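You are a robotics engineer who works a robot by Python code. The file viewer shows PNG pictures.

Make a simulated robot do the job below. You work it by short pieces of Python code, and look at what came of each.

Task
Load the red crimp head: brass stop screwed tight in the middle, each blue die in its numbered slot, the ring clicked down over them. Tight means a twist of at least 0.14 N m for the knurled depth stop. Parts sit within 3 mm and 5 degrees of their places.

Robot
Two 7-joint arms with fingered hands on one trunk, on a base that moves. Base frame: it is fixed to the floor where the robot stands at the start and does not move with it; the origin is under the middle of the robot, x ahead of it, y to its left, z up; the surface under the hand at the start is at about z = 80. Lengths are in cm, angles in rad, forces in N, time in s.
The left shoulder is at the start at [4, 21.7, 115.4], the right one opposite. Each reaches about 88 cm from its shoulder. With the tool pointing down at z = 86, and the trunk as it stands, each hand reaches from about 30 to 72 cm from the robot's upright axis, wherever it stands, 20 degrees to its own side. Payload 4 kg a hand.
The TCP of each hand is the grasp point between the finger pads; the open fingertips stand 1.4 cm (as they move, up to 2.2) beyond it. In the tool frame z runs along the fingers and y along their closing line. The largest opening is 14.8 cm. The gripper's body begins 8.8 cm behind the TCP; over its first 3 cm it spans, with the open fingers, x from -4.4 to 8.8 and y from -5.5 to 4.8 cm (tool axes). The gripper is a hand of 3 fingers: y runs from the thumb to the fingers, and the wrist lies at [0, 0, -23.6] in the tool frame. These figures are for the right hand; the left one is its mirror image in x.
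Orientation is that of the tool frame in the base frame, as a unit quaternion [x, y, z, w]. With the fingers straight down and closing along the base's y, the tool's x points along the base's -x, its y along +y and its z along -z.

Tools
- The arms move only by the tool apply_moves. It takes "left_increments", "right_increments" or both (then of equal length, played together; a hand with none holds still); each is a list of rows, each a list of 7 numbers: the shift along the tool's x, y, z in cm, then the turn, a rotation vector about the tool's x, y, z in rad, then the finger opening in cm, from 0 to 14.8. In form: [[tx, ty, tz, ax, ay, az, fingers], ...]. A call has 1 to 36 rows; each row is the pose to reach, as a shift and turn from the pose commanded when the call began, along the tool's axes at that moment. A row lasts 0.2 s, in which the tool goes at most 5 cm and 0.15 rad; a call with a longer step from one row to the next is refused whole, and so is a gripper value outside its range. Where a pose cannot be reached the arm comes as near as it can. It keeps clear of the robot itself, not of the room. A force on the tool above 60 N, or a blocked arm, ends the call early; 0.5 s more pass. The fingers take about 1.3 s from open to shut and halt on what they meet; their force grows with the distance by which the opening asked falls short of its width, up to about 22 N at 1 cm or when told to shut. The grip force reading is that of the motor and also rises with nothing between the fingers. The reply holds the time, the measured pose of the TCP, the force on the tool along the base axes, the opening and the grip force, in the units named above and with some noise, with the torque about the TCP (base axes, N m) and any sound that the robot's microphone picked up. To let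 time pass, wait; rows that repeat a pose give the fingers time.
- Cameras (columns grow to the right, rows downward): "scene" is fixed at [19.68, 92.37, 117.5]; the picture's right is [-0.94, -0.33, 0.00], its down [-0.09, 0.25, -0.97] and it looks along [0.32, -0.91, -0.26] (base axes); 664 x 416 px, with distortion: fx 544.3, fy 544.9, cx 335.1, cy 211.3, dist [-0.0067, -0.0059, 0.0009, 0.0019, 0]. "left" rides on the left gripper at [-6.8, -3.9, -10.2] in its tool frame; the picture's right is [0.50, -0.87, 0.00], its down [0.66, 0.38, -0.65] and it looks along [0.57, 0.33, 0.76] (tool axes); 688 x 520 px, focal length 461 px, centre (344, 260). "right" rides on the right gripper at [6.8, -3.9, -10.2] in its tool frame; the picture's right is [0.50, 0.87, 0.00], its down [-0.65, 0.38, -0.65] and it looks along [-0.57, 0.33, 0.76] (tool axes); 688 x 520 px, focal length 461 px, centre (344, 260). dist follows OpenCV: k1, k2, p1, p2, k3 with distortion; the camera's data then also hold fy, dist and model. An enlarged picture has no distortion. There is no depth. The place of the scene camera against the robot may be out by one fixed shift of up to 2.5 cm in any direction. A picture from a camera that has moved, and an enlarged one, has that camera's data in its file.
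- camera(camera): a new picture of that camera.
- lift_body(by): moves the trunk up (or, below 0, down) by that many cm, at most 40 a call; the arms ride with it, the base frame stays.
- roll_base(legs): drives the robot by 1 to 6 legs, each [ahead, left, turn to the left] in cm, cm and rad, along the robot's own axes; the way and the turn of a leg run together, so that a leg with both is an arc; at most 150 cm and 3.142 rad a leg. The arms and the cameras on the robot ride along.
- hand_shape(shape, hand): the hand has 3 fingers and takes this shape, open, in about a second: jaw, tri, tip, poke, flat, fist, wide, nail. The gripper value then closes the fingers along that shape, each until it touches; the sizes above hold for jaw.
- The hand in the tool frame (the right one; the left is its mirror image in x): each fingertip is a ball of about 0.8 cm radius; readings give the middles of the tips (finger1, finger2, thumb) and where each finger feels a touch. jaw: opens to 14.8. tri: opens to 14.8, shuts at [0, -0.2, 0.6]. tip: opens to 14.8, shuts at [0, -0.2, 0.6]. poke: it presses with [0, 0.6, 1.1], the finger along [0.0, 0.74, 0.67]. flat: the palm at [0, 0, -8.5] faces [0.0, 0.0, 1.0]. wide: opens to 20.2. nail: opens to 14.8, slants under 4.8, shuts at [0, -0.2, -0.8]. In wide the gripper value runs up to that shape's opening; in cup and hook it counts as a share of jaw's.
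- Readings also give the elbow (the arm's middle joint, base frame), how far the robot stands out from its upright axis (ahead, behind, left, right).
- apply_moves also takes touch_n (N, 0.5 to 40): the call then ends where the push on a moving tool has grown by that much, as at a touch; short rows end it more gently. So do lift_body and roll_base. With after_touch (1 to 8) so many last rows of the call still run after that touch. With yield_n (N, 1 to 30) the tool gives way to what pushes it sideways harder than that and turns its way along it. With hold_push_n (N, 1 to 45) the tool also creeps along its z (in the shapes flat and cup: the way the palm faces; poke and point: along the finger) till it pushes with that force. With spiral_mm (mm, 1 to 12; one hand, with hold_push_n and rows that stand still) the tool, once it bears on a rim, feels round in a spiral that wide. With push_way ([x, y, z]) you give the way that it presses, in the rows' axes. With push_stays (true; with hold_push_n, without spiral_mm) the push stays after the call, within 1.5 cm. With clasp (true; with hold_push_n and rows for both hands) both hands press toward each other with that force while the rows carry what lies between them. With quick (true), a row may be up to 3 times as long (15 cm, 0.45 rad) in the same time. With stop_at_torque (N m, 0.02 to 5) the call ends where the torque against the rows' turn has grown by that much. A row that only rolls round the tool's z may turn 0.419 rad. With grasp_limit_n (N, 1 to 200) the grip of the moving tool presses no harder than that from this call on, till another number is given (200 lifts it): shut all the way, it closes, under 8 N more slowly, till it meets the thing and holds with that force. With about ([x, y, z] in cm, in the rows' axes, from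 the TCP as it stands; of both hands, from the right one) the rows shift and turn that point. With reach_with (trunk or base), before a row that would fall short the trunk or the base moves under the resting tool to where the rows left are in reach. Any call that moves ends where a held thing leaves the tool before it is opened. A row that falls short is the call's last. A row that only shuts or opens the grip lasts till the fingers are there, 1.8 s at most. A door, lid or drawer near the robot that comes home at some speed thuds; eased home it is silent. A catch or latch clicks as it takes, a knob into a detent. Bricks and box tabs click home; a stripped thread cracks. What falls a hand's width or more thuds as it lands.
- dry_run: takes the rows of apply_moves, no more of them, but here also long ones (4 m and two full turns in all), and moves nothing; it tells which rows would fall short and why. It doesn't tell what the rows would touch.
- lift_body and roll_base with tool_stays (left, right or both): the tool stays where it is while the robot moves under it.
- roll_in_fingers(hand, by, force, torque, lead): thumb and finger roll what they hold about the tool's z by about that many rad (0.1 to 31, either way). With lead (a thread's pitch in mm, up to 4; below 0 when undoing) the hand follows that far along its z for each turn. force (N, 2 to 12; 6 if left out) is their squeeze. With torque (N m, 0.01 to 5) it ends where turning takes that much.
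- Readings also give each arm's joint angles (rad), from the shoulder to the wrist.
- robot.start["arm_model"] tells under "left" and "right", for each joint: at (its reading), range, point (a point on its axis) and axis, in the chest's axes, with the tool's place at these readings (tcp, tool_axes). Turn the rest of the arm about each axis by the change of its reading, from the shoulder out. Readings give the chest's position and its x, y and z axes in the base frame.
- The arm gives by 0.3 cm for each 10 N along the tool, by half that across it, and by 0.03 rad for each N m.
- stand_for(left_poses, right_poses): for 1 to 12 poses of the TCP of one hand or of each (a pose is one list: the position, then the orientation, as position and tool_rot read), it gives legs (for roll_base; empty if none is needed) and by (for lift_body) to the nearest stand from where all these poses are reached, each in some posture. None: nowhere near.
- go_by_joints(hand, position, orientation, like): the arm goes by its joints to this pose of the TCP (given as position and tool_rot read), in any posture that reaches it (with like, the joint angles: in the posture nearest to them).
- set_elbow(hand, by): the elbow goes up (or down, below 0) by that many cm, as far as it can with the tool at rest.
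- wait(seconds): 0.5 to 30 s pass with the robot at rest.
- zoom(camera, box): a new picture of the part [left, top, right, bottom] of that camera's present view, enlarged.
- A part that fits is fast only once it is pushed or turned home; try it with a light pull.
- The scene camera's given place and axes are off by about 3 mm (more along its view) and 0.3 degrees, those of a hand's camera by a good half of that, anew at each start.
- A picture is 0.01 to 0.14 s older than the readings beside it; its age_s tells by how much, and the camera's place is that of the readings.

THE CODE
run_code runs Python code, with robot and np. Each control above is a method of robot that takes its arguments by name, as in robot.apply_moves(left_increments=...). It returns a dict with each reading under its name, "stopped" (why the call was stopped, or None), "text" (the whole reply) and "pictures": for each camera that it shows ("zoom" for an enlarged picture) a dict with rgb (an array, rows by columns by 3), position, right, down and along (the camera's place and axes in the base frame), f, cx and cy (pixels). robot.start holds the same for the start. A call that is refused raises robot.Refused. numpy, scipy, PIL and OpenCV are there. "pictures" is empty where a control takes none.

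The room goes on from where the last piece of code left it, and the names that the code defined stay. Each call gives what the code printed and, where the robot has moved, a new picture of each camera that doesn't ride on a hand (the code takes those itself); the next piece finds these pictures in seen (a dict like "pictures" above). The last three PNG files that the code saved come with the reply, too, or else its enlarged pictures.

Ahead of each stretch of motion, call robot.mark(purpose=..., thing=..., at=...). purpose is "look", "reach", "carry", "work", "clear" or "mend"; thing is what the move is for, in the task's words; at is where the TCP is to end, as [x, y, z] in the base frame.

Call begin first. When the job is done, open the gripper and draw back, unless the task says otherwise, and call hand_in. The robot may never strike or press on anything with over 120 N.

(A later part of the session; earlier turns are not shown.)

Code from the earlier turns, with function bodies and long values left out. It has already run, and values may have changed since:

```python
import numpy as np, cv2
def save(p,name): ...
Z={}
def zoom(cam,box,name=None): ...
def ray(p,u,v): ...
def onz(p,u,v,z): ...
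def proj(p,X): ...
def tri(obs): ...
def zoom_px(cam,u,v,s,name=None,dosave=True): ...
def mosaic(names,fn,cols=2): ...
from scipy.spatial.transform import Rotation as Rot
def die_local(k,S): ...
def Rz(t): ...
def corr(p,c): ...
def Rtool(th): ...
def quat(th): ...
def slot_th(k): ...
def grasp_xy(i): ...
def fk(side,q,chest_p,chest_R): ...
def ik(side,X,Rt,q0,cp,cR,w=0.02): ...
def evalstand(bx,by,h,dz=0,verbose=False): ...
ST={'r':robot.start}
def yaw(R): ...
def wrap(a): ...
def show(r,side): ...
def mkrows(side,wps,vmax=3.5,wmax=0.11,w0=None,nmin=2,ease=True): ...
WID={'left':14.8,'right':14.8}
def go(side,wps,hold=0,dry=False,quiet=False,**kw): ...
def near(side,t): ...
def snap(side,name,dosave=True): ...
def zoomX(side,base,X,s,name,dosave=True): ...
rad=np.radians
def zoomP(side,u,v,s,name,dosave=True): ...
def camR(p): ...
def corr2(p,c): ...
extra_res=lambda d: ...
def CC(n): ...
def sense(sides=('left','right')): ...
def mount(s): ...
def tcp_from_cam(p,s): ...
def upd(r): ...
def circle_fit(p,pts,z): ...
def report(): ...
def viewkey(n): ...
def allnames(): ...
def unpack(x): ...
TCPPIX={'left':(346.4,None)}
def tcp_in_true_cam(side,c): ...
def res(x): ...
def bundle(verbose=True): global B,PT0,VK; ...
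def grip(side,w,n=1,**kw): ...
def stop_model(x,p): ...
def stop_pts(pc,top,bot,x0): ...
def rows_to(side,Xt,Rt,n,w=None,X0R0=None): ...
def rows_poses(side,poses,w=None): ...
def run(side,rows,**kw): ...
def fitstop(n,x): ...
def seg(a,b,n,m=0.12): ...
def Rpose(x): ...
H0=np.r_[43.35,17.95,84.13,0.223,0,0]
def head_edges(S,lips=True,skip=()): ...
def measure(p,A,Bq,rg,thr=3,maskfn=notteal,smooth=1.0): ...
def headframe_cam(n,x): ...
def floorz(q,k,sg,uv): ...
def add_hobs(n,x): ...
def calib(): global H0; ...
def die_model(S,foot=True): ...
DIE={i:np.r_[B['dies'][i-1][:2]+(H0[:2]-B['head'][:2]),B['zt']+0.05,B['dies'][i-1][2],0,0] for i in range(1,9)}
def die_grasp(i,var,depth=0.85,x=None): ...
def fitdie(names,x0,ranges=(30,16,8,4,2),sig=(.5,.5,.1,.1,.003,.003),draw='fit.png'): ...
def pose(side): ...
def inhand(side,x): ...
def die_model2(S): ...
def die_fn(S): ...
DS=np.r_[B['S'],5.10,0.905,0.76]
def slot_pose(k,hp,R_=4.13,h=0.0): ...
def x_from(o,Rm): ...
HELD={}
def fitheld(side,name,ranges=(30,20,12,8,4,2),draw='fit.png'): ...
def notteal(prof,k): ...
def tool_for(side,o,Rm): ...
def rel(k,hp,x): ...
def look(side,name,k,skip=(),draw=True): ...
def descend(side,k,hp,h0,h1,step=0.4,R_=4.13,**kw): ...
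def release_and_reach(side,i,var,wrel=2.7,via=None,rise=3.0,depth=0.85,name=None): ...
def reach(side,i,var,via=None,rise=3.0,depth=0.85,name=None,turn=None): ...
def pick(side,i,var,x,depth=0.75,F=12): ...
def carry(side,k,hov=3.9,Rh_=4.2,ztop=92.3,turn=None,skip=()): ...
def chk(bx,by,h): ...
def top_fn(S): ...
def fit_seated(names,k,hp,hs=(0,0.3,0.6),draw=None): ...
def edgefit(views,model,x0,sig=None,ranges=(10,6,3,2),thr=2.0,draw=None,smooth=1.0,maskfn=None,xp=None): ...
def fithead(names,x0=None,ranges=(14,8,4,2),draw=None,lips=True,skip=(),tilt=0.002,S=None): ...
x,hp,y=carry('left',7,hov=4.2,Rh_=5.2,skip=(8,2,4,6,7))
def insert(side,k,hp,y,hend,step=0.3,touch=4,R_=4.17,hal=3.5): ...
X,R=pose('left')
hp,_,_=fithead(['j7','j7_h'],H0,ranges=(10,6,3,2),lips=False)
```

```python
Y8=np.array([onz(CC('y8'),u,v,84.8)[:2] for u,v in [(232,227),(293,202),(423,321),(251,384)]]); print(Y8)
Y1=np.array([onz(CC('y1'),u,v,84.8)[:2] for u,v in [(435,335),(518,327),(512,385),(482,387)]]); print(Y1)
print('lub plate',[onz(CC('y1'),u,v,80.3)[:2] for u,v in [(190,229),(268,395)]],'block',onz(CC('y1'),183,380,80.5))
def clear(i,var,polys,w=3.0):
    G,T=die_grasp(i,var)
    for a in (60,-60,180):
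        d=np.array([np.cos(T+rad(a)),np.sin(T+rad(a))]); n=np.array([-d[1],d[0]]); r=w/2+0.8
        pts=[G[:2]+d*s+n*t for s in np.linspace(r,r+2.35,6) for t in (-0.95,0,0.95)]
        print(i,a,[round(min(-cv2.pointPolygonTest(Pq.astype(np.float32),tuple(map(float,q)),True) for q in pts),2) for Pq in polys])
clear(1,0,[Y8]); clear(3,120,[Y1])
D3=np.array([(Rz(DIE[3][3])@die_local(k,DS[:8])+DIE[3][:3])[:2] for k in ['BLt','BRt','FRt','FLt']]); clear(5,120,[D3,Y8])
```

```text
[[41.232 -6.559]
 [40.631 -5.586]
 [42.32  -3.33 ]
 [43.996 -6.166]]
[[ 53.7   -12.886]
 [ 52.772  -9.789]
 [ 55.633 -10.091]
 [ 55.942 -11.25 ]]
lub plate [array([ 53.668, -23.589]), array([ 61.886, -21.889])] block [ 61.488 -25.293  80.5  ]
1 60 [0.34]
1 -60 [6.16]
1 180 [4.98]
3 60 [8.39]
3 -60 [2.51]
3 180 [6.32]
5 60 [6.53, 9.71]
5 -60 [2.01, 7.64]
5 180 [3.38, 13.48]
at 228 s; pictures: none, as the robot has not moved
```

```python
def go2(wl,wr,**kw):
    a=mkrows('left',wl,**kw); b=mkrows('right',wr,**kw); n=max(len(a),len(b))
    a=mkrows('left',wl,nmin=n,**kw); b=mkrows('right',wr,nmin=n,**kw)
    n=max(len(a),len(b)); a+=[a[-1]]*(n-len(a)); b+=[b[-1]]*(n-len(b))
    r=upd(robot.apply_moves(left_increments=a,right_increments=b)); WID['left']=wl[-1][2]; WID['right']=wr[-1][2]
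    show(r,'left'); show(r,'right'); return r
G,T=die_grasp(1,0)
robot.mark(purpose='reach',thing='blue die 1',at=[float(a) for a in G])
r=upd(robot.hand_shape(shape='tip',hand='right'))
X,R=pose('left'); th=yaw(R); Xr,Rr=pose('right'); thr_=yaw(Rr); T=thr_+wrap(T-thr_); print(np.degrees([thr_,T]))
go2([(X+[0,0,2.5],th,2.6),([50,24,94],th+0.03,6),([65.6,30.1,93],rad(50.6),14.8)],
    [([40,1.2,97],thr_+0.75*(T-thr_),6),([G[0],G[1],88.4],T,3.8)],wmax=0.135,vmax=3)
snap('right','h1'); zoomX('right','h1',G+[0,0,-2],2.8,'h1_z',False)
x,k,m=fitdie(['h1_z'],DIE[1]); print('die',x,k,m,'moved',x[:4]-DIE[1][:4])
snap('left','ring0')
```

```text
[ 70.119 189.045]
left t 233.9 stopped None p [65.628 30.154 93.085] yaw 50.3 z [-0.001 -0.003 -1.   ] F [-1.1, -0.1, 0.0] T [0.0, 0.01, 0.03] w 14.66 g 0.0
   q [1.717, 0.745, -1.827, 1.197, -1.957, 1.759, -2.032] tips [[-7.11, 4.09, 0.62], [7.1, 4.07, 0.61], [0.04, -8.21, 0.63]] elbow [43.18, 47.39, 119.41]
    ["left joints allow a turn about the tool's z of: [0.873, -5.411]", "right joints allow a turn about the tool's z of: [2.967, -3.491]", "left joints allow a turn about the tool's z of: [0.873, -5.411]"]
right t 233.9 stopped None p [42.242  1.189 88.504] yaw -170.8 z [-0.003  0.    -1.   ] F [-0.3, 0.0, 0.3] T [0.01, 0.0, -0.01] w 3.76 g 0.0
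   q [1.627, 0.201, -1.765, 1.642, -2.032, 1.658, 0.429] tips [[2.3, 1.49, 0.51], [-2.25, 1.4, 0.61], [0.04, -2.68, 0.58]] elbow [26.85, -21.27, 117.16]
    ["left joints allow a turn about the tool's z of: [0.873, -5.411]", "right joints allow a turn about the tool's z of: [2.967, -3.491]", "right joints allow a turn about the tool's z of: [2.967, -3.491]"]
die [43.624  1.664 79.785  3.299 -0.001  0.003] 28 0.41305874191235326 moved [-0.15   0.12  -0.033 -0.   ]
at 234 s; pictures: scene, h1.png, fit.png, ring0.png
```

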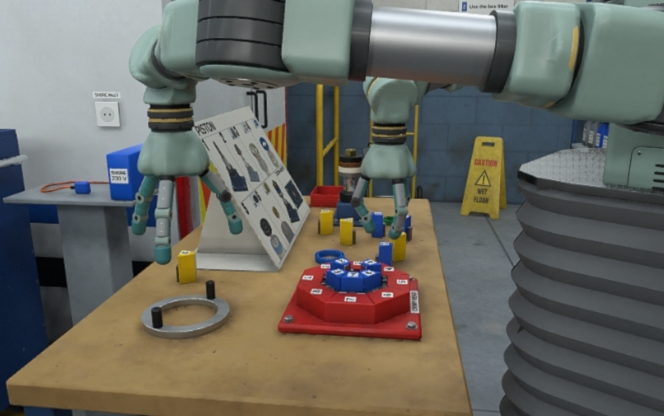

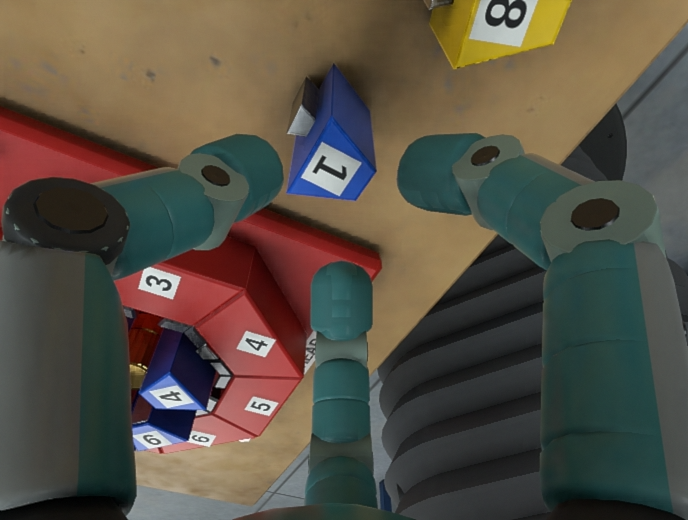

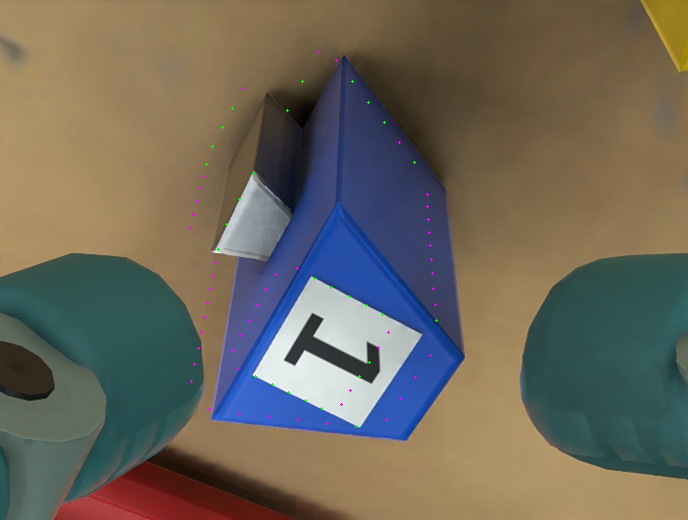

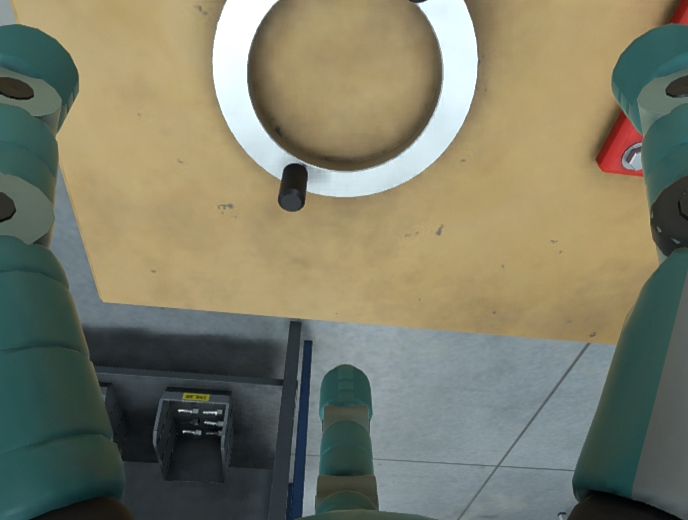

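```python
TCPPIX['right']=(341.3,None)
hp,k,m=fithead(['h1'],H0,ranges=(10,6,3,2),lips=False); print(hp,k,m); add_hobs('h1',hp)
calib()
def fitdie(names,x0,ranges=(16,8,4,2),sig=(.5,.5,.1,.1,.003,.003),draw='fit.png',multi=True):
    best=None; views=[CC(n) for n in names]; fn=die_fn(DS)
    for d in ([(0,0),(.25,0),(-.25,0),(0,.25),(0,-.25),(.3,.3),(-.3,.3),(.3,-.3),(-.3,-.3)] if multi else [(0,0)]):
        y=np.array(x0,float); y[:2]+=d
        x,k,m=edgefit(views,fn,y,sig=sig,ranges=ranges,maskfn=notteal,thr=2,xp=x0)
        if best is None or k/(m+0.5)>best[1]/(best[2]+0.5): best=(x,k,m)
        if k>60 and m<0.5: break
    return edgefit(views,fn,best[0],sig=sig,ranges=(2,),draw=draw,maskfn=notteal,thr=2,xp=x0)
def fitheld(side,name,draw='fit.png'):
    snap(side,name,False); zoomP(side,344,190,2.6,name+'_z',False)
    X,R=pose(side); t,Rd=HELD[side]; x0=x_from(X+R@t,R@Rd)
    x,k,m=fitdie([name+'_z'],x0,ranges=(20,12,8,4,2),sig=(.4,.4,.4,.1,.06,.06),draw=draw)
    HELD[side]=inhand(side,x); t,Rd=HELD[side]
    print('held',x,'tilt deg',np.degrees(x[4:]),k,round(m,2),'top centre in tool',t+Rd@[1.1,0,DS[3]]); return x
x,k,m=fitdie(['h1_z'],DIE[1]); print('die',x,k,m,'moved',x[:4]-DIE[1][:4])
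```

```text
[42.978 17.827 84.384  0.223  0.001  0.   ] 64 0.11024172016562386
left [-0.051 -0.107  0.012  0.001  0.001  0.005] right [ 0.141  0.06  -0.075 -0.001 -0.     0.002] head [43.396 17.945 84.341  0.221  0.     0.   ] rms 0.7025932585844281
    left [-0.102 -0.182  0.017] [-0.001  0.004  0.001]
    right [-0.002 -0.157  0.003] [ 0.002 -0.     0.   ]
    left [-0.033  0.035 -0.025] [-0.001  0.001  0.001]
    left [ 0.071 -0.045 -0.01 ] [0.001 0.    0.   ]
    left [-0.005  0.024 -0.034] [-0.    -0.001 -0.   ]
    left [0.031 0.015 0.07 ] [ 0. -0. -0.]
    left [-0.075 -0.018 -0.007] [-0.001  0.    -0.001]
    left [0.106 0.178 0.061] [ 0.001 -0.001  0.002]
    left [-0.078  0.089  0.052] [0.001 0.    0.001]
    left [ 0.101 -0.053  0.041] [-0.003 -0.002 -0.001]
    left [0.144 0.063 0.037] [-0.    -0.001 -0.002]
    left [-0.018 -0.087 -0.123] [ 0.     0.001 -0.001]
    right [-0.002 -0.178 -0.083] [-0.     0.001 -0.001]
    left [ 0.104 -0.039  0.004] [ 0.003 -0.001  0.   ]
    left [ 0.001  0.124 -0.128] [ 0.    -0.002  0.   ]
    left [-0.066  0.055  0.039] [0.001 0.    0.   ]
    right [-0.274 -0.128  0.022] [0. 0. 0.]
left [ 0.062 -0.688 12.885] 48
right [-0.056 -0.744 12.976] 48
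die [43.425  1.571 79.843  3.3   -0.001 -0.003] 79 0.25733568038093807 moved [-0.35   0.027  0.025  0.001]
at 234 s; pictures: fit.png
```

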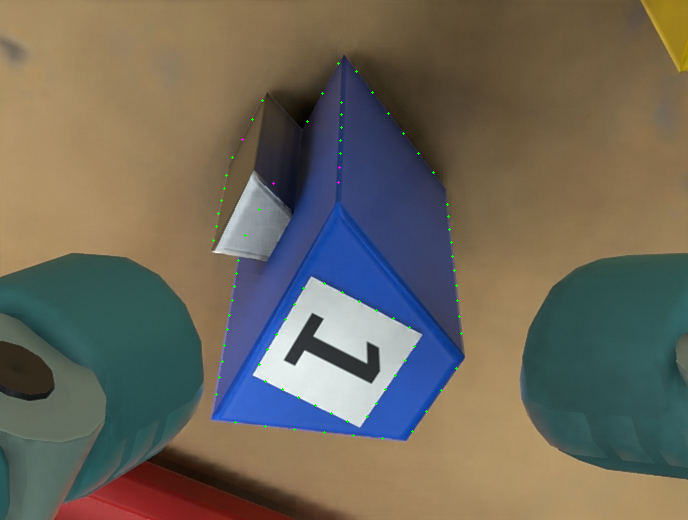

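```python
def pick(side,i,var,x,depth=0.6,F=12,wo=3.0):
    DIE[i]=np.r_[x[:4],0,0]
    G,T=die_grasp(i,var,depth)
    rows=mkrows(side,[(G+[0,0,2],near(side,T),wo+0.1),(G,near(side,T),wo)],vmax=1.3); last=rows[-1]
    rows+=[last,last[:6]+[0],last[:6]+[0]]
    r=run(side,rows,grasp_limit_n=F)
    HELD[side]=inhand(side,DIE[i])
    return fitheld(side,'g%d'%i)
HOFF={'left':np.zeros(6),'right':np.r_[-0.15,-0.13,0,0,0,0]}
def carry(side,k,hov=4.2,Rh_=5.3,ztop=92.4,turn=None,skip=(),mid=None):
    Xh,Rh=tool_for(side,*slot_pose(k,H0+HOFF[side],Rh_,hov))
    X,R=pose(side); th=yaw(R); d=wrap(yaw(Rh)-th) if turn is None else turn+wrap(yaw(Rh)-th-turn)
    o,Rm=slot_pose(k,H0)
    robot.mark(purpose='carry',thing='blue die %d'%k,at=[float(a) for a in o+Rm@[1.1,0,6.8]])
    u=Xh[:2]-X[:2]; L=np.linalg.norm(u); u/=L
    wps=[(X+[0,0,3.5],th,0),(np.r_[X[:2]+u*0.8,90.8],th+d*0.06,0),(np.r_[X[:2]+u*L*0.45,ztop+0.3],th+d*0.55,0),(np.r_[Xh[:2]-u*0.25,ztop-0.3],th+d*0.99,0),(Xh,th+d,0)]
    go(side,wps,wmax=0.135,vmax=2.5)
    out=look(side,'c%d'%k,k,skip=skip); add_hobs('c%d'%k,out[1]); save(Z['c%d'%k],'c.png'); return out
xg=pick('right',1,0,x,depth=0.55)
```

```text
right t 236.5 stopped None p [42.372  1.292 84.832] yaw -170.9 z [-0.003 -0.001 -1.   ] F [0.5, 1.3, -0.2] T [0.0, 0.01, -0.02] w 1.79 g 11.9
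   q [1.562, 0.188, -1.794, 1.62, -2.075, 1.607, 0.45] tips [[1.46, 0.95, 0.68], [-1.41, 0.9, 0.49], [0.06, -1.65, 0.53]] elbow [26.88, -21.02, 115.25]
    ["right joints allow a turn about the tool's z of: [2.967, -3.491]", 'right_mean force: [0.18, 0.03, 0.22]', 'right_touch: [[0.99, 0.71, 0.65], [-0.92, 0.72, 0.52], [0.02, -1.04, 0.43]]', "right joints allow a turn about the tool's z of: [2.967, -3.491]"]
held [43.405  1.472 79.844 -2.977 -0.003 -0.004] tilt deg [-0.151 -0.21 ] 57 0.51 top centre in tool [-0.023  0.068 -0.061]
at 236 s; pictures: scene, fit.png
```

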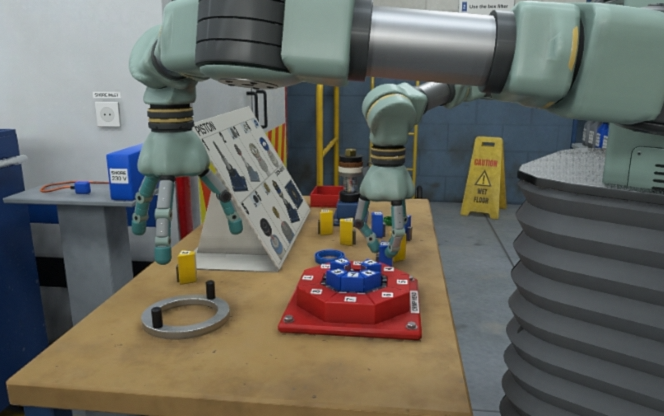

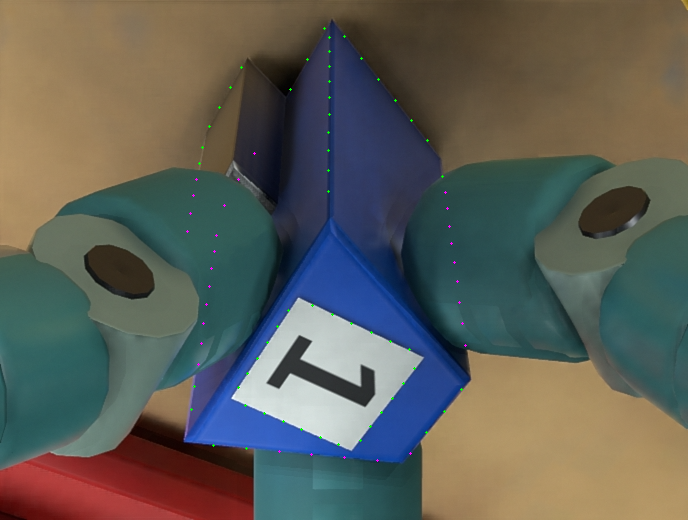

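```python
Xh,Rh=tool_for('right',*slot_pose(1,H0,5.3,4.2)); X,R=pose('right')
rows=mkrows('right',[(X+[0,0,7],yaw(R),0),(Xh+[0,0,2],near('right',yaw(Rh)),0),(Xh+[-1,0,-2.5],near('right',yaw(Rh)),0)])
t=robot.dry_run(right_increments=rows)['text']; print(t)
if 'every row is in reach' in t:
    x,hp,y=carry('right',1,skip=(8,2,4,6,7,1))
    for k in (8,2): fit_seated(['c1','c1_h'],k,hp,hs=(0,))
```

```text
every row is in reach
right fingertips at the last pose, as now bent (base frame): [[46.3, 17.5, 87.4], [45.7, 20.3, 87.5], [48.4, 19.4, 87.5]]
right t 239.7 stopped None p [47.459 18.937 90.58 ] yaw -167.8 z [ 0.006  0.002 -1.   ] F [0.5, 0.0, -1.6] T [0.01, -0.01, -0.01] w 1.86 g 12.1
   q [1.639, -0.305, -1.73, 1.1, -1.969, 1.723, 0.305] tips [[1.41, 0.86, 0.61], [-1.41, 0.9, 0.49], [0.0, -1.48, 0.47]] elbow [30.62, -3.1, 117.54]
    ["right joints allow a turn about the tool's z of: [2.967, -3.316]", 'right_touch: [[1.02, 0.72, 0.61], [-0.9, 0.61, 0.59], [0.0, -1.0, 0.43]]', "right joints allow a turn about the tool's z of: [2.967, -3.316]"]
held [48.466 19.182 85.598 -2.916  0.004 -0.008] tilt deg [ 0.217 -0.453] 56 0.41 top centre in tool [-0.003  0.106 -0.062]
head [43.048 17.867 84.402  0.221  0.001 -0.   ] 163 0.14
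die in slot frame: R 5.574 lat 0.095 h 4.324 yaw 0.26 tilt [ 0.065 -0.472]
8 48 1.13 die in slot frame: R 4.261 lat 0.084 h 0.135 yaw 2.74 tilt [-0.239 -0.194]
2 70 0.25 die in slot frame: R 4.141 lat -0.013 h 0.100 yaw 0.49 tilt [ 0.071 -0.859]
at 240 s; pictures: scene, fit.png, c.png
```

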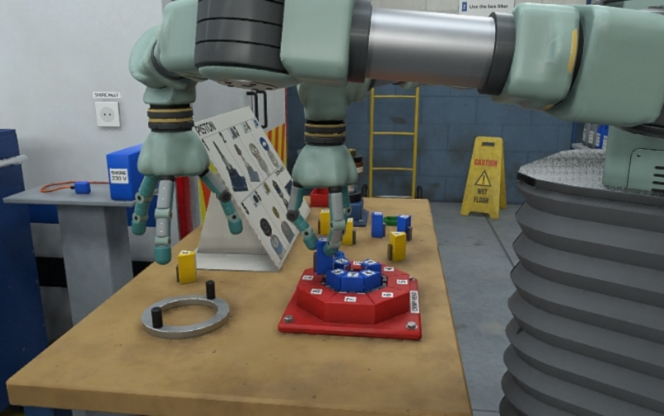

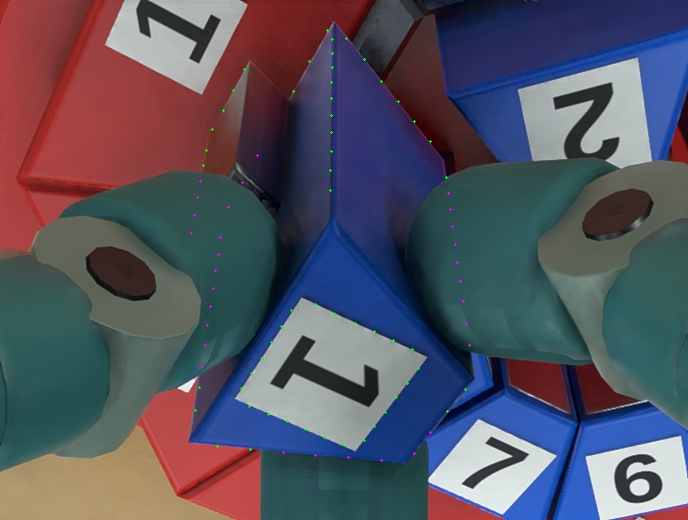

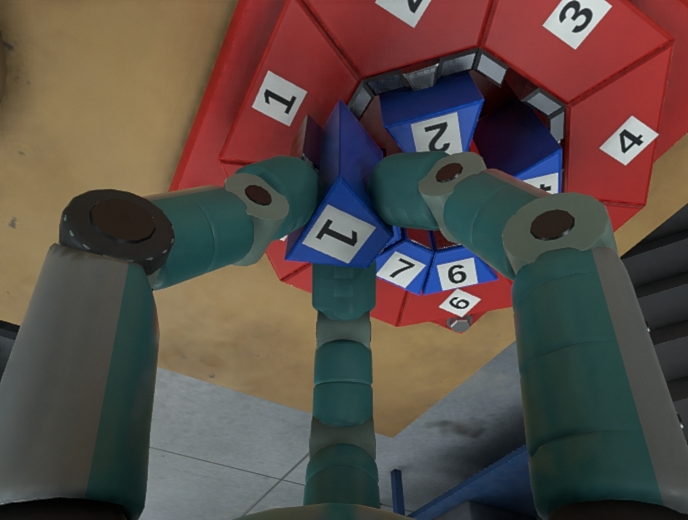

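```python
HOFF['right'][:2]=[-0.3,-0.1]
_fh=fithead
def fithead(names,x0=None,ranges=(14,8,4,2),**kw):
    x0=H0 if x0 is None else x0
    if x0 is H0: x0=H0+HOFF.get(Z[names[0]]['side'],0)
    return _fh(names,x0,ranges,**kw)
hp=insert('right',1,hp,y,1.85)
zoomP('scene',340,268,6,'i1_s')
```

```text
right t 242.5 stopped None p [46.173 18.435 88.074] yaw -167.8 z [-0.004 -0.001 -1.   ] F [-0.7, 1.4, -0.5] T [0.02, 0.02, -0.03] w 1.79 g 12.1
   q [1.597, -0.276, -1.749, 1.175, -1.991, 1.689, 0.37] tips [[1.5, 1.02, 0.67], [-1.42, 1.02, 0.57], [-0.03, -1.41, 0.52]] elbow [30.53, -4.78, 116.26]
    ["right joints allow a turn about the tool's z of: [2.967, -3.316]", 'right_touch: [[0.98, 0.84, 0.69], [-0.88, 0.83, 0.54], [-0.02, -0.85, 0.55]]', "right joints allow a turn about the tool's z of: [2.967, -3.316]"]
die in slot frame: R 4.056 lat -0.035 h 1.919 yaw 0.28 tilt [0.037 0.116]
at 243 s; pictures: scene, i1.png, i1_s.png
```

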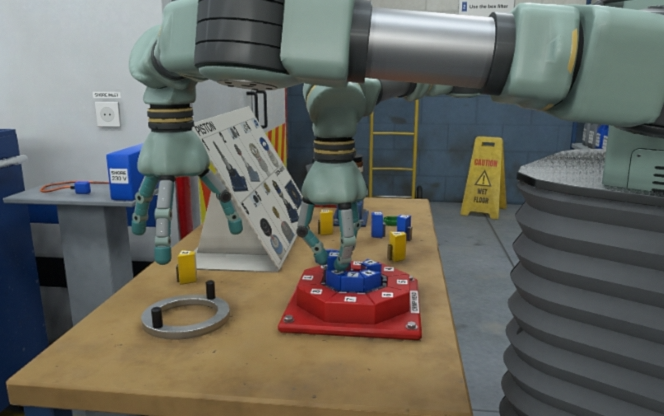

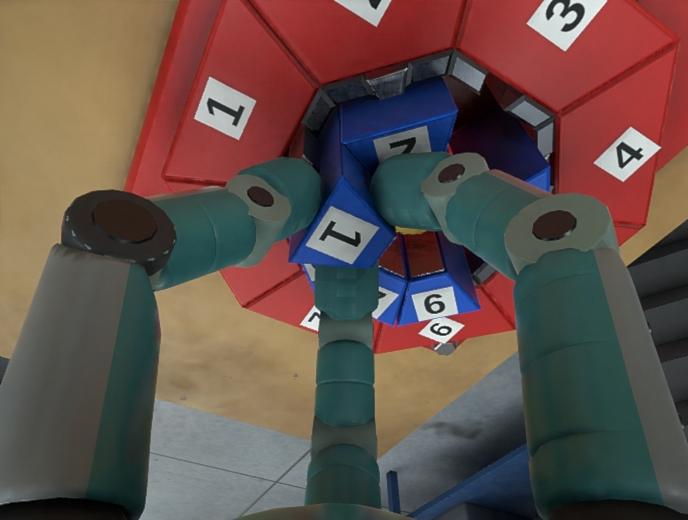

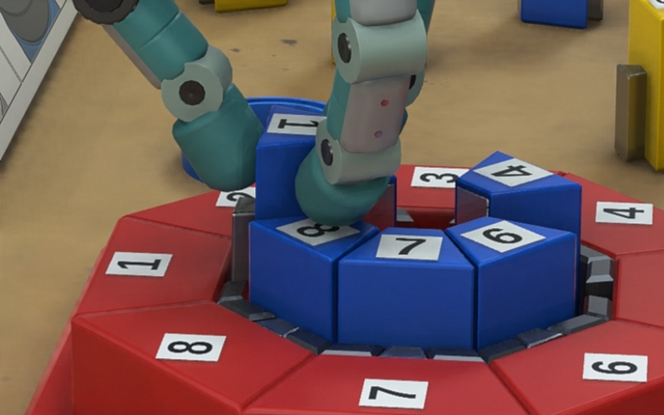

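```python
def letgo(side,k):
    X,R=pose(side)
    robot.mark(purpose='clear',thing='blue die %d'%k,at=[float(a) for a in X+[0,0,3]])
    run(side,[[0,0,-0.1,0,0,0,2.6]])
    n='j%d'%k; snap(side,n,False); zoomP(side,345,170,1.5,n+'_h',False)
    hp,_,_=fithead([n,n+'_h'],H0,ranges=(10,6,3,2),lips=False)
    y=fit_seated([n+'_h'],k,hp,hs=(0,0.5,1,1.5),draw='fit.png')
    zoomP('scene',345,268,6,n+'_s'); return y
y=letgo('right',1)
```

```text
right t 243.3 stopped None p [46.152 18.465 88.106] yaw -167.9 z [-0.003 -0.002 -1.   ] F [0.0, -0.4, -0.8] T [0.03, -0.02, 0.01] w 2.38 g 0.1
   q [1.599, -0.278, -1.749, 1.173, -1.991, 1.691, 0.37] tips [[1.7, 1.23, 0.67], [-1.57, 1.13, 0.61], [-0.05, -1.82, 0.58]] elbow [30.74, -4.33, 116.44]
    ["right joints allow a turn about the tool's z of: [2.967, -3.316]", "right joints allow a turn about the tool's z of: [2.967, -3.316]"]
1 33 0.17 die in slot frame: R 4.067 lat -0.000 h 0.087 yaw 0.21 tilt [-0.315 -0.042]
at 243 s; pictures: scene, fit.png, j1_s.png
```

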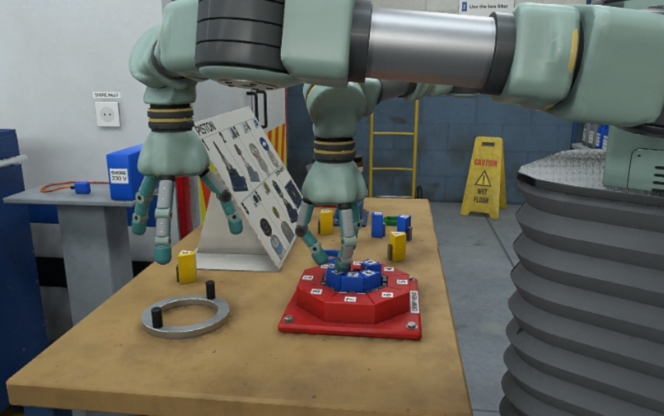

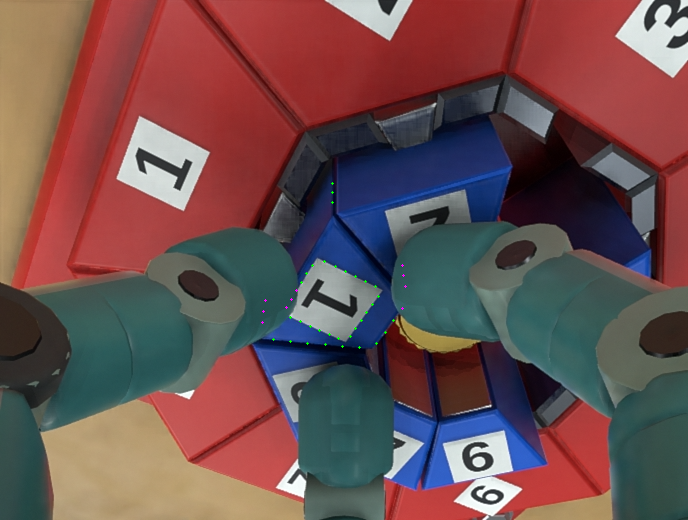

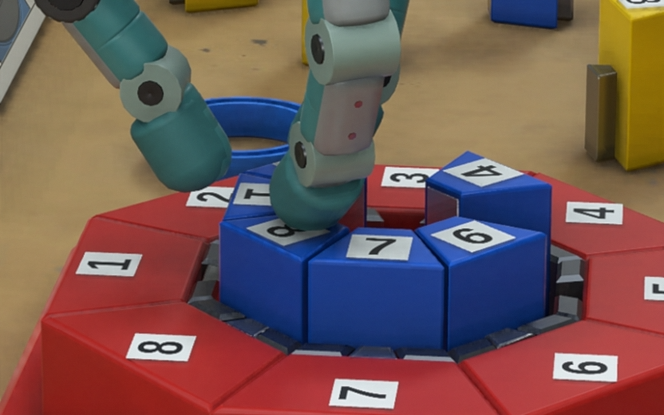

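```python
DIE[5][0]-=0.2; DIE[3][0]-=0.2
x=reach('right',5,120,rise=1.5,via=[[45,0,91]])
```

```text
right t 247.3 stopped None p [ 43.52  -17.879  88.463] yaw 110.5 z [ 0.002  0.004 -1.   ] F [-0.3, 0.0, -0.5] T [-0.03, 0.01, 0.04] w 3.79 g 0.1
   q [1.555, 0.555, -1.665, 1.534, -2.128, 1.761, 1.306] tips [[2.44, 1.4, 0.56], [-2.43, 1.45, 0.61], [0.04, -2.77, 0.63]] elbow [18.9, -31.79, 115.44]
    ["right joints allow a turn about the tool's z of: [2.094, -4.363]", "right joints allow a turn about the tool's z of: [2.094, -4.363]"]
die 5 [ 42.55  -17.543  79.897  -0.168  -0.003   0.003] 84 0.23278317012804128 moved [ 0.168  0.04   0.115 -0.004]
at 247 s; pictures: scene, h5.png, fit.png
```

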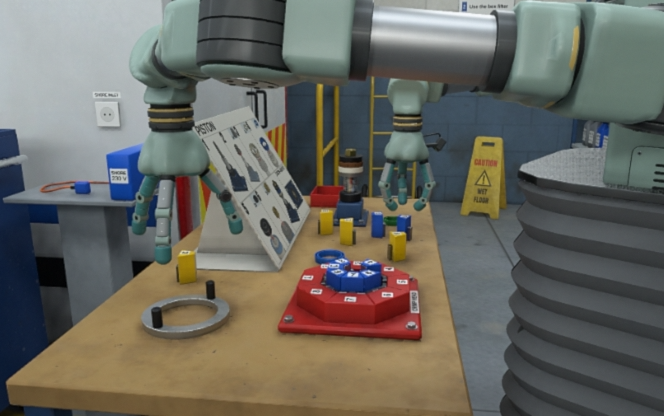

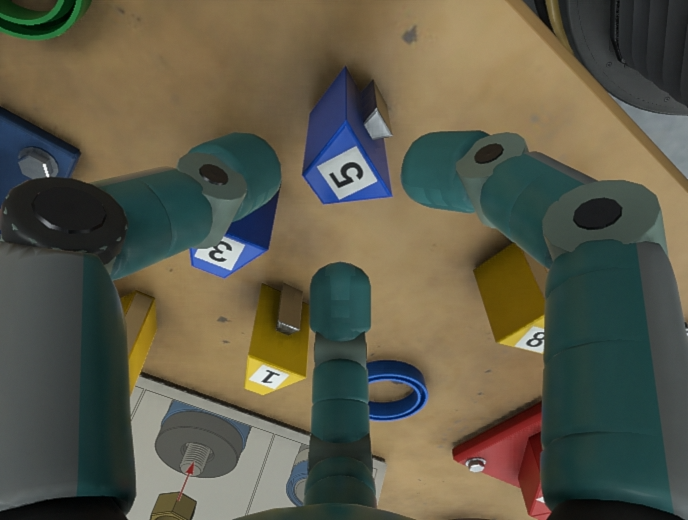

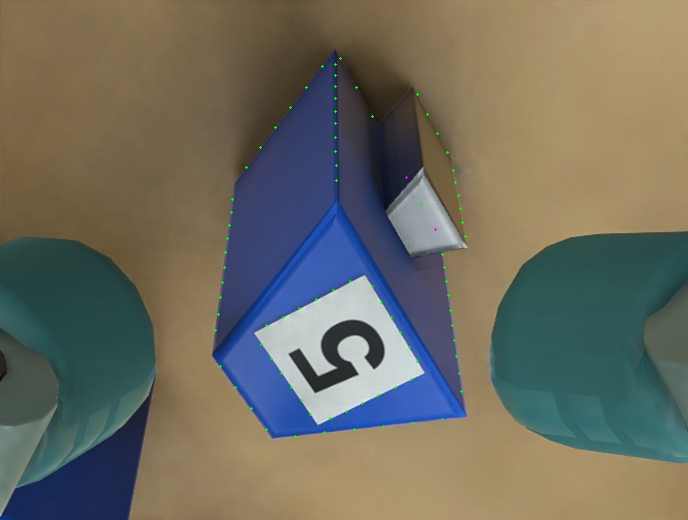

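```python
HOFF['right'][:2]=[-0.15,-0.08]
xg=pick('right',5,120,x,depth=0.55)
assert ST['r']['right_gripper_force']>5
x,hp,y=carry('right',5,skip=(8,2,4,6,7,1,5))
for k in (4,6): fit_seated(['c5','c5_h'],k,hp,hs=(0,))
```

```text
right t 249.7 stopped None p [ 43.639 -17.526  84.838] yaw 110.1 z [-0.001 -0.002 -1.   ] F [-0.2, 0.5, 0.0] T [0.02, -0.01, 0.01] w 1.72 g 9.0
   q [1.492, 0.538, -1.674, 1.508, -2.157, 1.709, 1.328] tips [[1.53, 0.82, 0.51], [-1.37, 0.9, 0.61], [-0.01, -1.6, 0.64]] elbow [19.1, -31.17, 112.95]
    ["right joints allow a turn about the tool's z of: [2.094, -4.363]", 'right_mean force: [-0.38, 0.17, 0.16]', 'right_touch: [[0.9, 0.59, 0.63], [-1.02, 0.51, 0.68], [-0.11, -1.02, 0.56]]', "right joints allow a turn about the tool's z of: [2.094, -4.363]"]
held [ 42.534 -17.32   79.796  -0.171  -0.003   0.004] tilt deg [-0.17   0.244] 58 0.14 top centre in tool [-0.012  0.031 -0.006]
right t 254.1 stopped None p [38.948 16.811 90.479] yaw 132.8 z [-0.003  0.004 -1.   ] F [0.0, -0.3, -3.3] T [-0.02, -0.02, 0.03] w 1.75 g 11.9
   q [1.573, -0.131, -1.621, 1.592, -2.152, 1.836, 1.621] tips [[1.34, 0.83, 0.59], [-1.46, 0.81, 0.57], [-0.01, -1.6, 0.64]] elbow [30.25, -9.88, 115.69]
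    ["right joints allow a turn about the tool's z of: [1.745, -4.712]", 'right_touch: [[1.03, 0.66, 0.58], [-0.97, 0.52, 0.63], [-0.17, -1.09, 0.56]]', "right joints allow a turn about the tool's z of: [1.745, -4.712]"]
held [37.898 16.65  85.435  0.212  0.011 -0.005] tilt deg [ 0.647 -0.3  ] 57 0.41 top centre in tool [-0.009  0.011 -0.017]
head [43.199 17.783 84.198  0.22   0.001 -0.   ] 164 0.14
die in slot frame: R 5.419 lat -0.051 h 4.370 yaw -0.43 tilt [-0.522  0.404]
4 77 0.19 die in slot frame: R 4.150 lat 0.031 h 0.123 yaw 0.42 tilt [ 0.248 -0.565]
6 43 0.66 die in slot frame: R 4.013 lat 0.104 h 0.100 yaw 4.59 tilt [-0.633  0.408]
at 254 s; pictures: scene, fit.png, c.png
```

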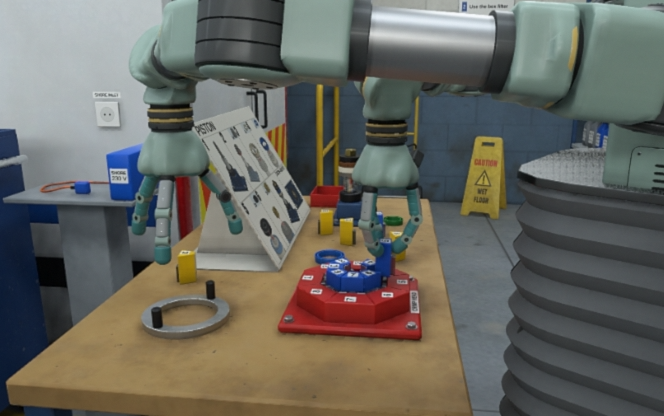

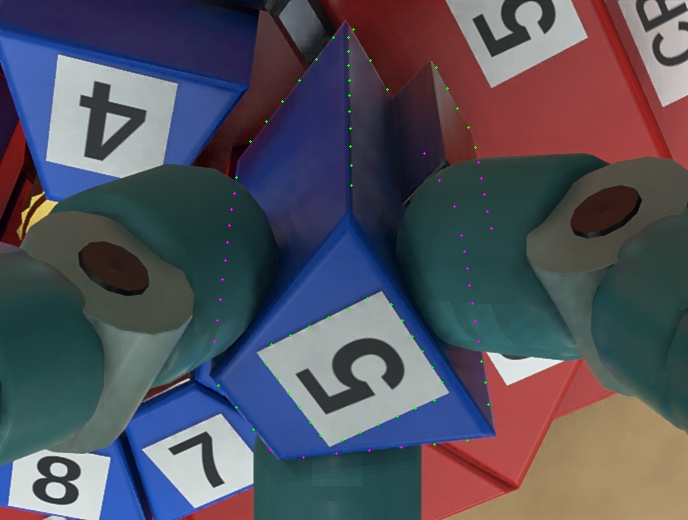

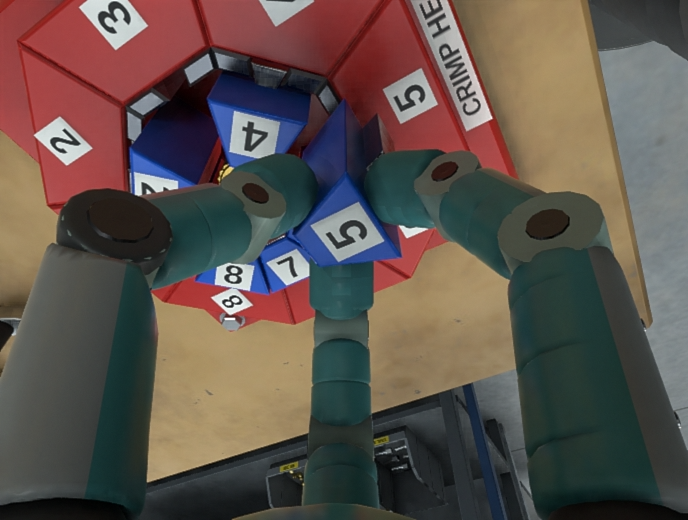

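```python
hp=insert('right',5,hp,y,1.85,R_=4.2)
zoomP('scene',355,268,6,'i5_s')
```

```text
right t 256.9 stopped None p [40.18  17.141 88.125] yaw 133.4 z [-0.008 -0.015 -1.   ] F [-0.5, 0.5, -2.8] T [0.0, 0.0, 0.0] w 1.75 g 11.8
   q [1.539, -0.164, -1.665, 1.51, -2.164, 1.806, 1.578] tips [[1.34, 0.83, 0.59], [-1.46, 0.81, 0.57], [-0.01, -1.6, 0.64]] elbow [30.58, -8.8, 114.64]
    ["right joints allow a turn about the tool's z of: [1.745, -4.712]", 'right_touch: [[0.96, 0.52, 0.62], [-1.01, 0.5, 0.59], [-0.05, -1.15, 0.58]]', "right joints allow a turn about the tool's z of: [1.745, -4.712]"]
die in slot frame: R 4.245 lat 0.048 h 1.861 yaw 0.11 tilt [ 0.421 -0.11 ]
at 257 s; pictures: scene, i5.png, i5_s.png
```

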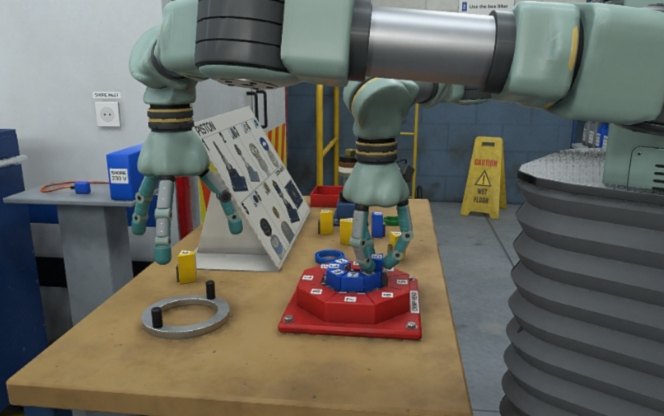

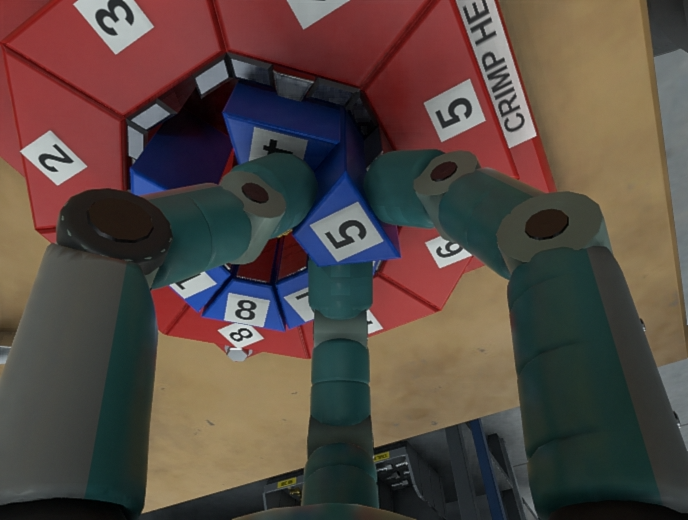

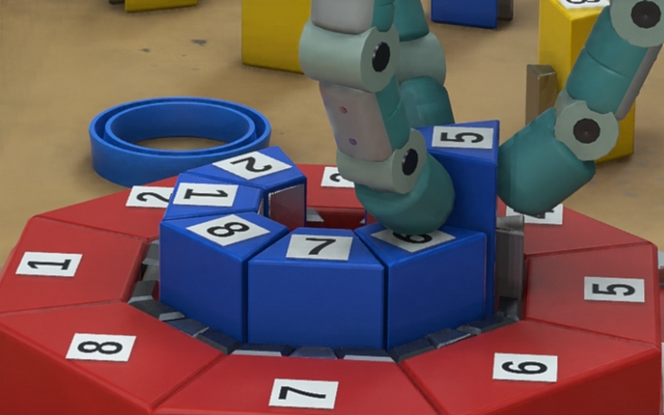

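```python
y=letgo('right',5)
if abs(y[2]+3.13)<0.25:
    DIE[3][0]+=0.15
    x=reach('right',3,120,rise=1.5,via=[[44,0,91]])
```

```text
right t 257.7 stopped None p [40.137 17.089 88.081] yaw 133.3 z [-0.007 -0.016 -1.   ] F [0.4, -0.2, 0.6] T [0.02, -0.01, 0.02] w 2.54 g 0.0
   q [1.541, -0.162, -1.665, 1.511, -2.162, 1.806, 1.58] tips [[1.67, 1.02, 0.6], [-1.71, 1.03, 0.47], [-0.01, -2.03, 0.57]] elbow [30.58, -8.8, 114.64]
    ["right joints allow a turn about the tool's z of: [1.745, -4.712]", "right joints allow a turn about the tool's z of: [1.745, -4.712]"]
5 33 0.14 die in slot frame: R 4.171 lat -0.044 h 0.054 yaw 0.44 tilt [0.43  0.131]
right t 261.8 stopped None p [ 49.649 -18.198  88.158] yaw 140.1 z [ 0.001  0.004 -1.   ] F [0.2, -0.7, 0.5] T [0.01, 0.02, 0.03] w 3.98 g 0.1
   q [1.592, 0.391, -1.747, 1.189, -2.005, 1.695, 0.623] tips [[2.45, 1.42, 0.63], [-2.36, 1.36, 0.59], [0.06, -2.85, 0.58]] elbow [22.71, -27.11, 116.25]
    ["right joints allow a turn about the tool's z of: [2.793, -3.665]", "right joints allow a turn about the tool's z of: [2.793, -3.665]"]
die 3 [ 48.447 -18.361  79.697   0.371  -0.001   0.001] 83 0.32693169271409306 moved [-0.125  0.261  0.013  0.016]
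at 262 s; pictures: scene, j5_s.png, h3.png, fit.png
```

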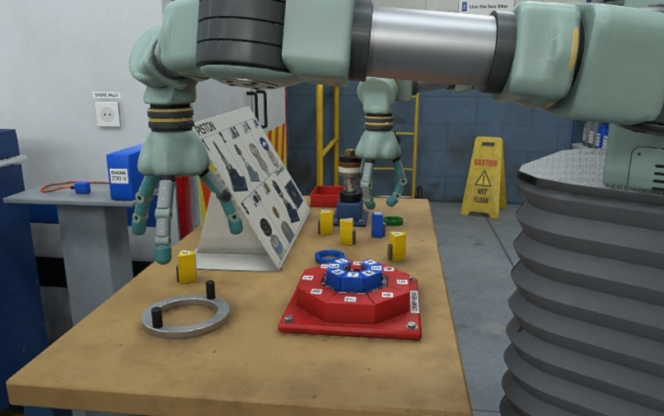

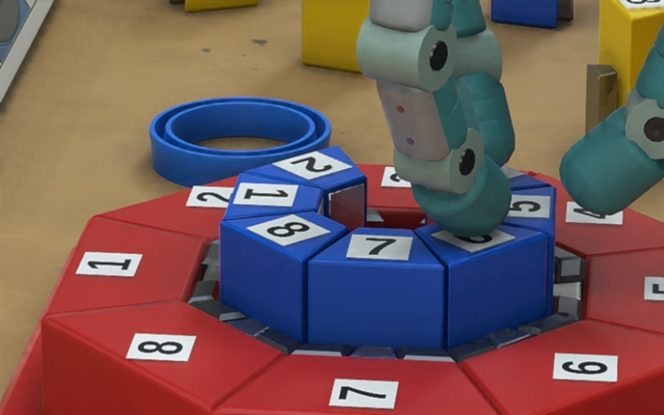

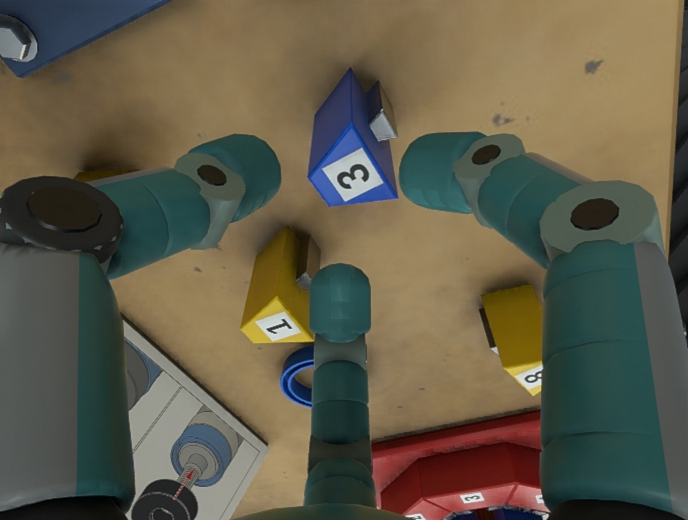

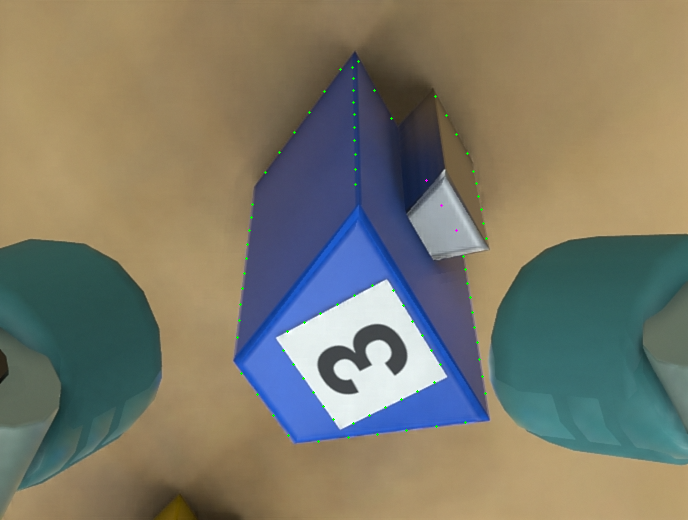

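```python
xg=pick('right',3,120,x,depth=0.55)
assert ST['r']['right_gripper_force']>5
x,hp,y=carry('right',3,skip=(8,2,4,6,7,1,5))
for k in (4,2): fit_seated(['c3','c3_h'],k,hp,hs=(0,))
```

```text
right t 264.3 stopped None p [ 49.434 -18.137  84.875] yaw 141.3 z [ 0.002  0.004 -1.   ] F [-0.3, -1.2, 0.5] T [0.01, 0.0, -0.02] w 1.89 g 12.0
   q [1.532, 0.384, -1.751, 1.178, -2.021, 1.639, 0.632] tips [[1.52, 0.78, 0.5], [-1.37, 0.93, 0.48], [0.05, -1.5, 0.62]] elbow [22.95, -27.14, 114.11]
    ["right joints allow a turn about the tool's z of: [2.793, -3.665]", 'right_mean force: [-0.04, -0.05, 0.07]', 'right_touch: [[1.02, 0.57, 0.48], [-0.91, 0.53, 0.51], [-0.11, -1.08, 0.63]]', "right joints allow a turn about the tool's z of: [2.793, -3.665]"]
held [ 48.362 -18.497  79.881   0.354  -0.004   0.   ] tilt deg [-0.25   0.016] 57 0.53 top centre in tool [-0.01   0.058 -0.056]
right t 268.5 stopped None p [44.029 13.715 90.273] yaw -136.6 z [-0.001 -0.002 -1.   ] F [-0.2, 1.1, -2.3] T [-0.03, 0.02, 0.01] w 1.89 g 11.7
   q [1.676, -0.129, -1.763, 1.401, -1.936, 1.658, -0.096] tips [[1.45, 0.86, 0.5], [-1.4, 0.78, 0.5], [0.05, -1.5, 0.62]] elbow [29.91, -10.03, 118.85]
    ["right joints allow a turn about the tool's z of: [3.491, -2.793]", 'right_touch: [[1.04, 0.62, 0.5], [-1.04, 0.5, 0.46], [-0.07, -1.13, 0.55]]', "right joints allow a turn about the tool's z of: [3.491, -2.793]"]
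held [44.241 12.601 85.293  1.8   -0.006 -0.001] tilt deg [-0.339 -0.046] 57 0.35 top centre in tool [-0.02   0.039 -0.067]
head [43.011 17.597 84.205  0.221 -0.001 -0.   ] 160 0.11
die in slot frame: R 5.145 lat 0.106 h 4.213 yaw 0.49 tilt [-0.041 -0.276]
4 42 0.57 die in slot frame: R 4.023 lat -0.213 h -0.209 yaw 4.73 tilt [0.177 0.325]
2 72 0.21 die in slot frame: R 4.120 lat 0.015 h 0.116 yaw 0.74 tilt [ 0.29  -0.584]
at 269 s; pictures: scene, fit.png, c.png
```

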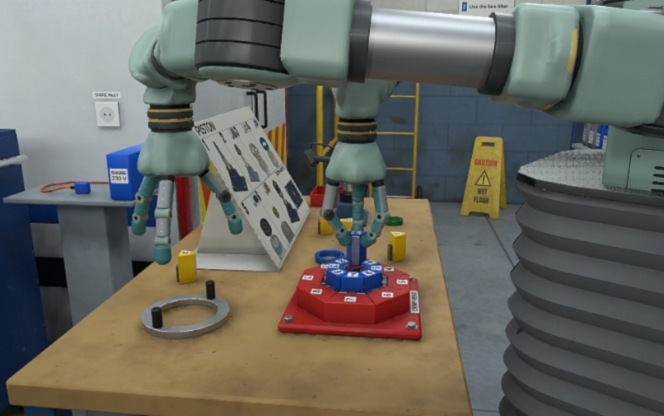

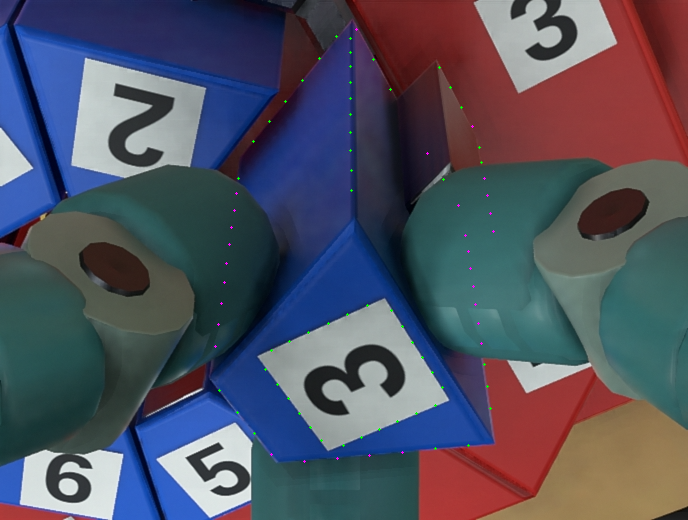

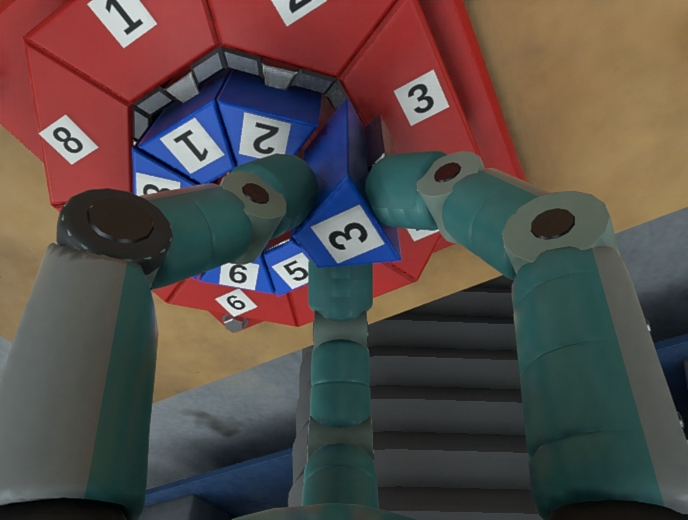

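```python
hp=insert('right',3,hp,y,1.85,R_=4.19)
zoomP('scene',352,264,6,'i3_s')
```

```text
right t 271.3 stopped None p [43.878 14.718 88.029] yaw -136.7 z [-0.001  0.001 -1.   ] F [0.9, 0.0, -1.1] T [0.04, -0.03, -0.01] w 1.89 g 12.5
   q [1.634, -0.15, -1.784, 1.393, -1.96, 1.627, -0.063] tips [[1.42, 0.76, 0.52], [-1.4, 0.78, 0.5], [0.05, -1.5, 0.62]] elbow [30.41, -8.91, 117.22]
    ["right joints allow a turn about the tool's z of: [3.491, -2.967]", 'right_touch: [[0.99, 0.55, 0.5], [-1.04, 0.5, 0.49], [-0.11, -1.18, 0.66]]', "right joints allow a turn about the tool's z of: [3.491, -2.967]"]
die in slot frame: R 4.229 lat -0.019 h 1.912 yaw 0.44 tilt [ 0.001 -0.238]
at 271 s; pictures: scene, i3.png, i3_s.png
```

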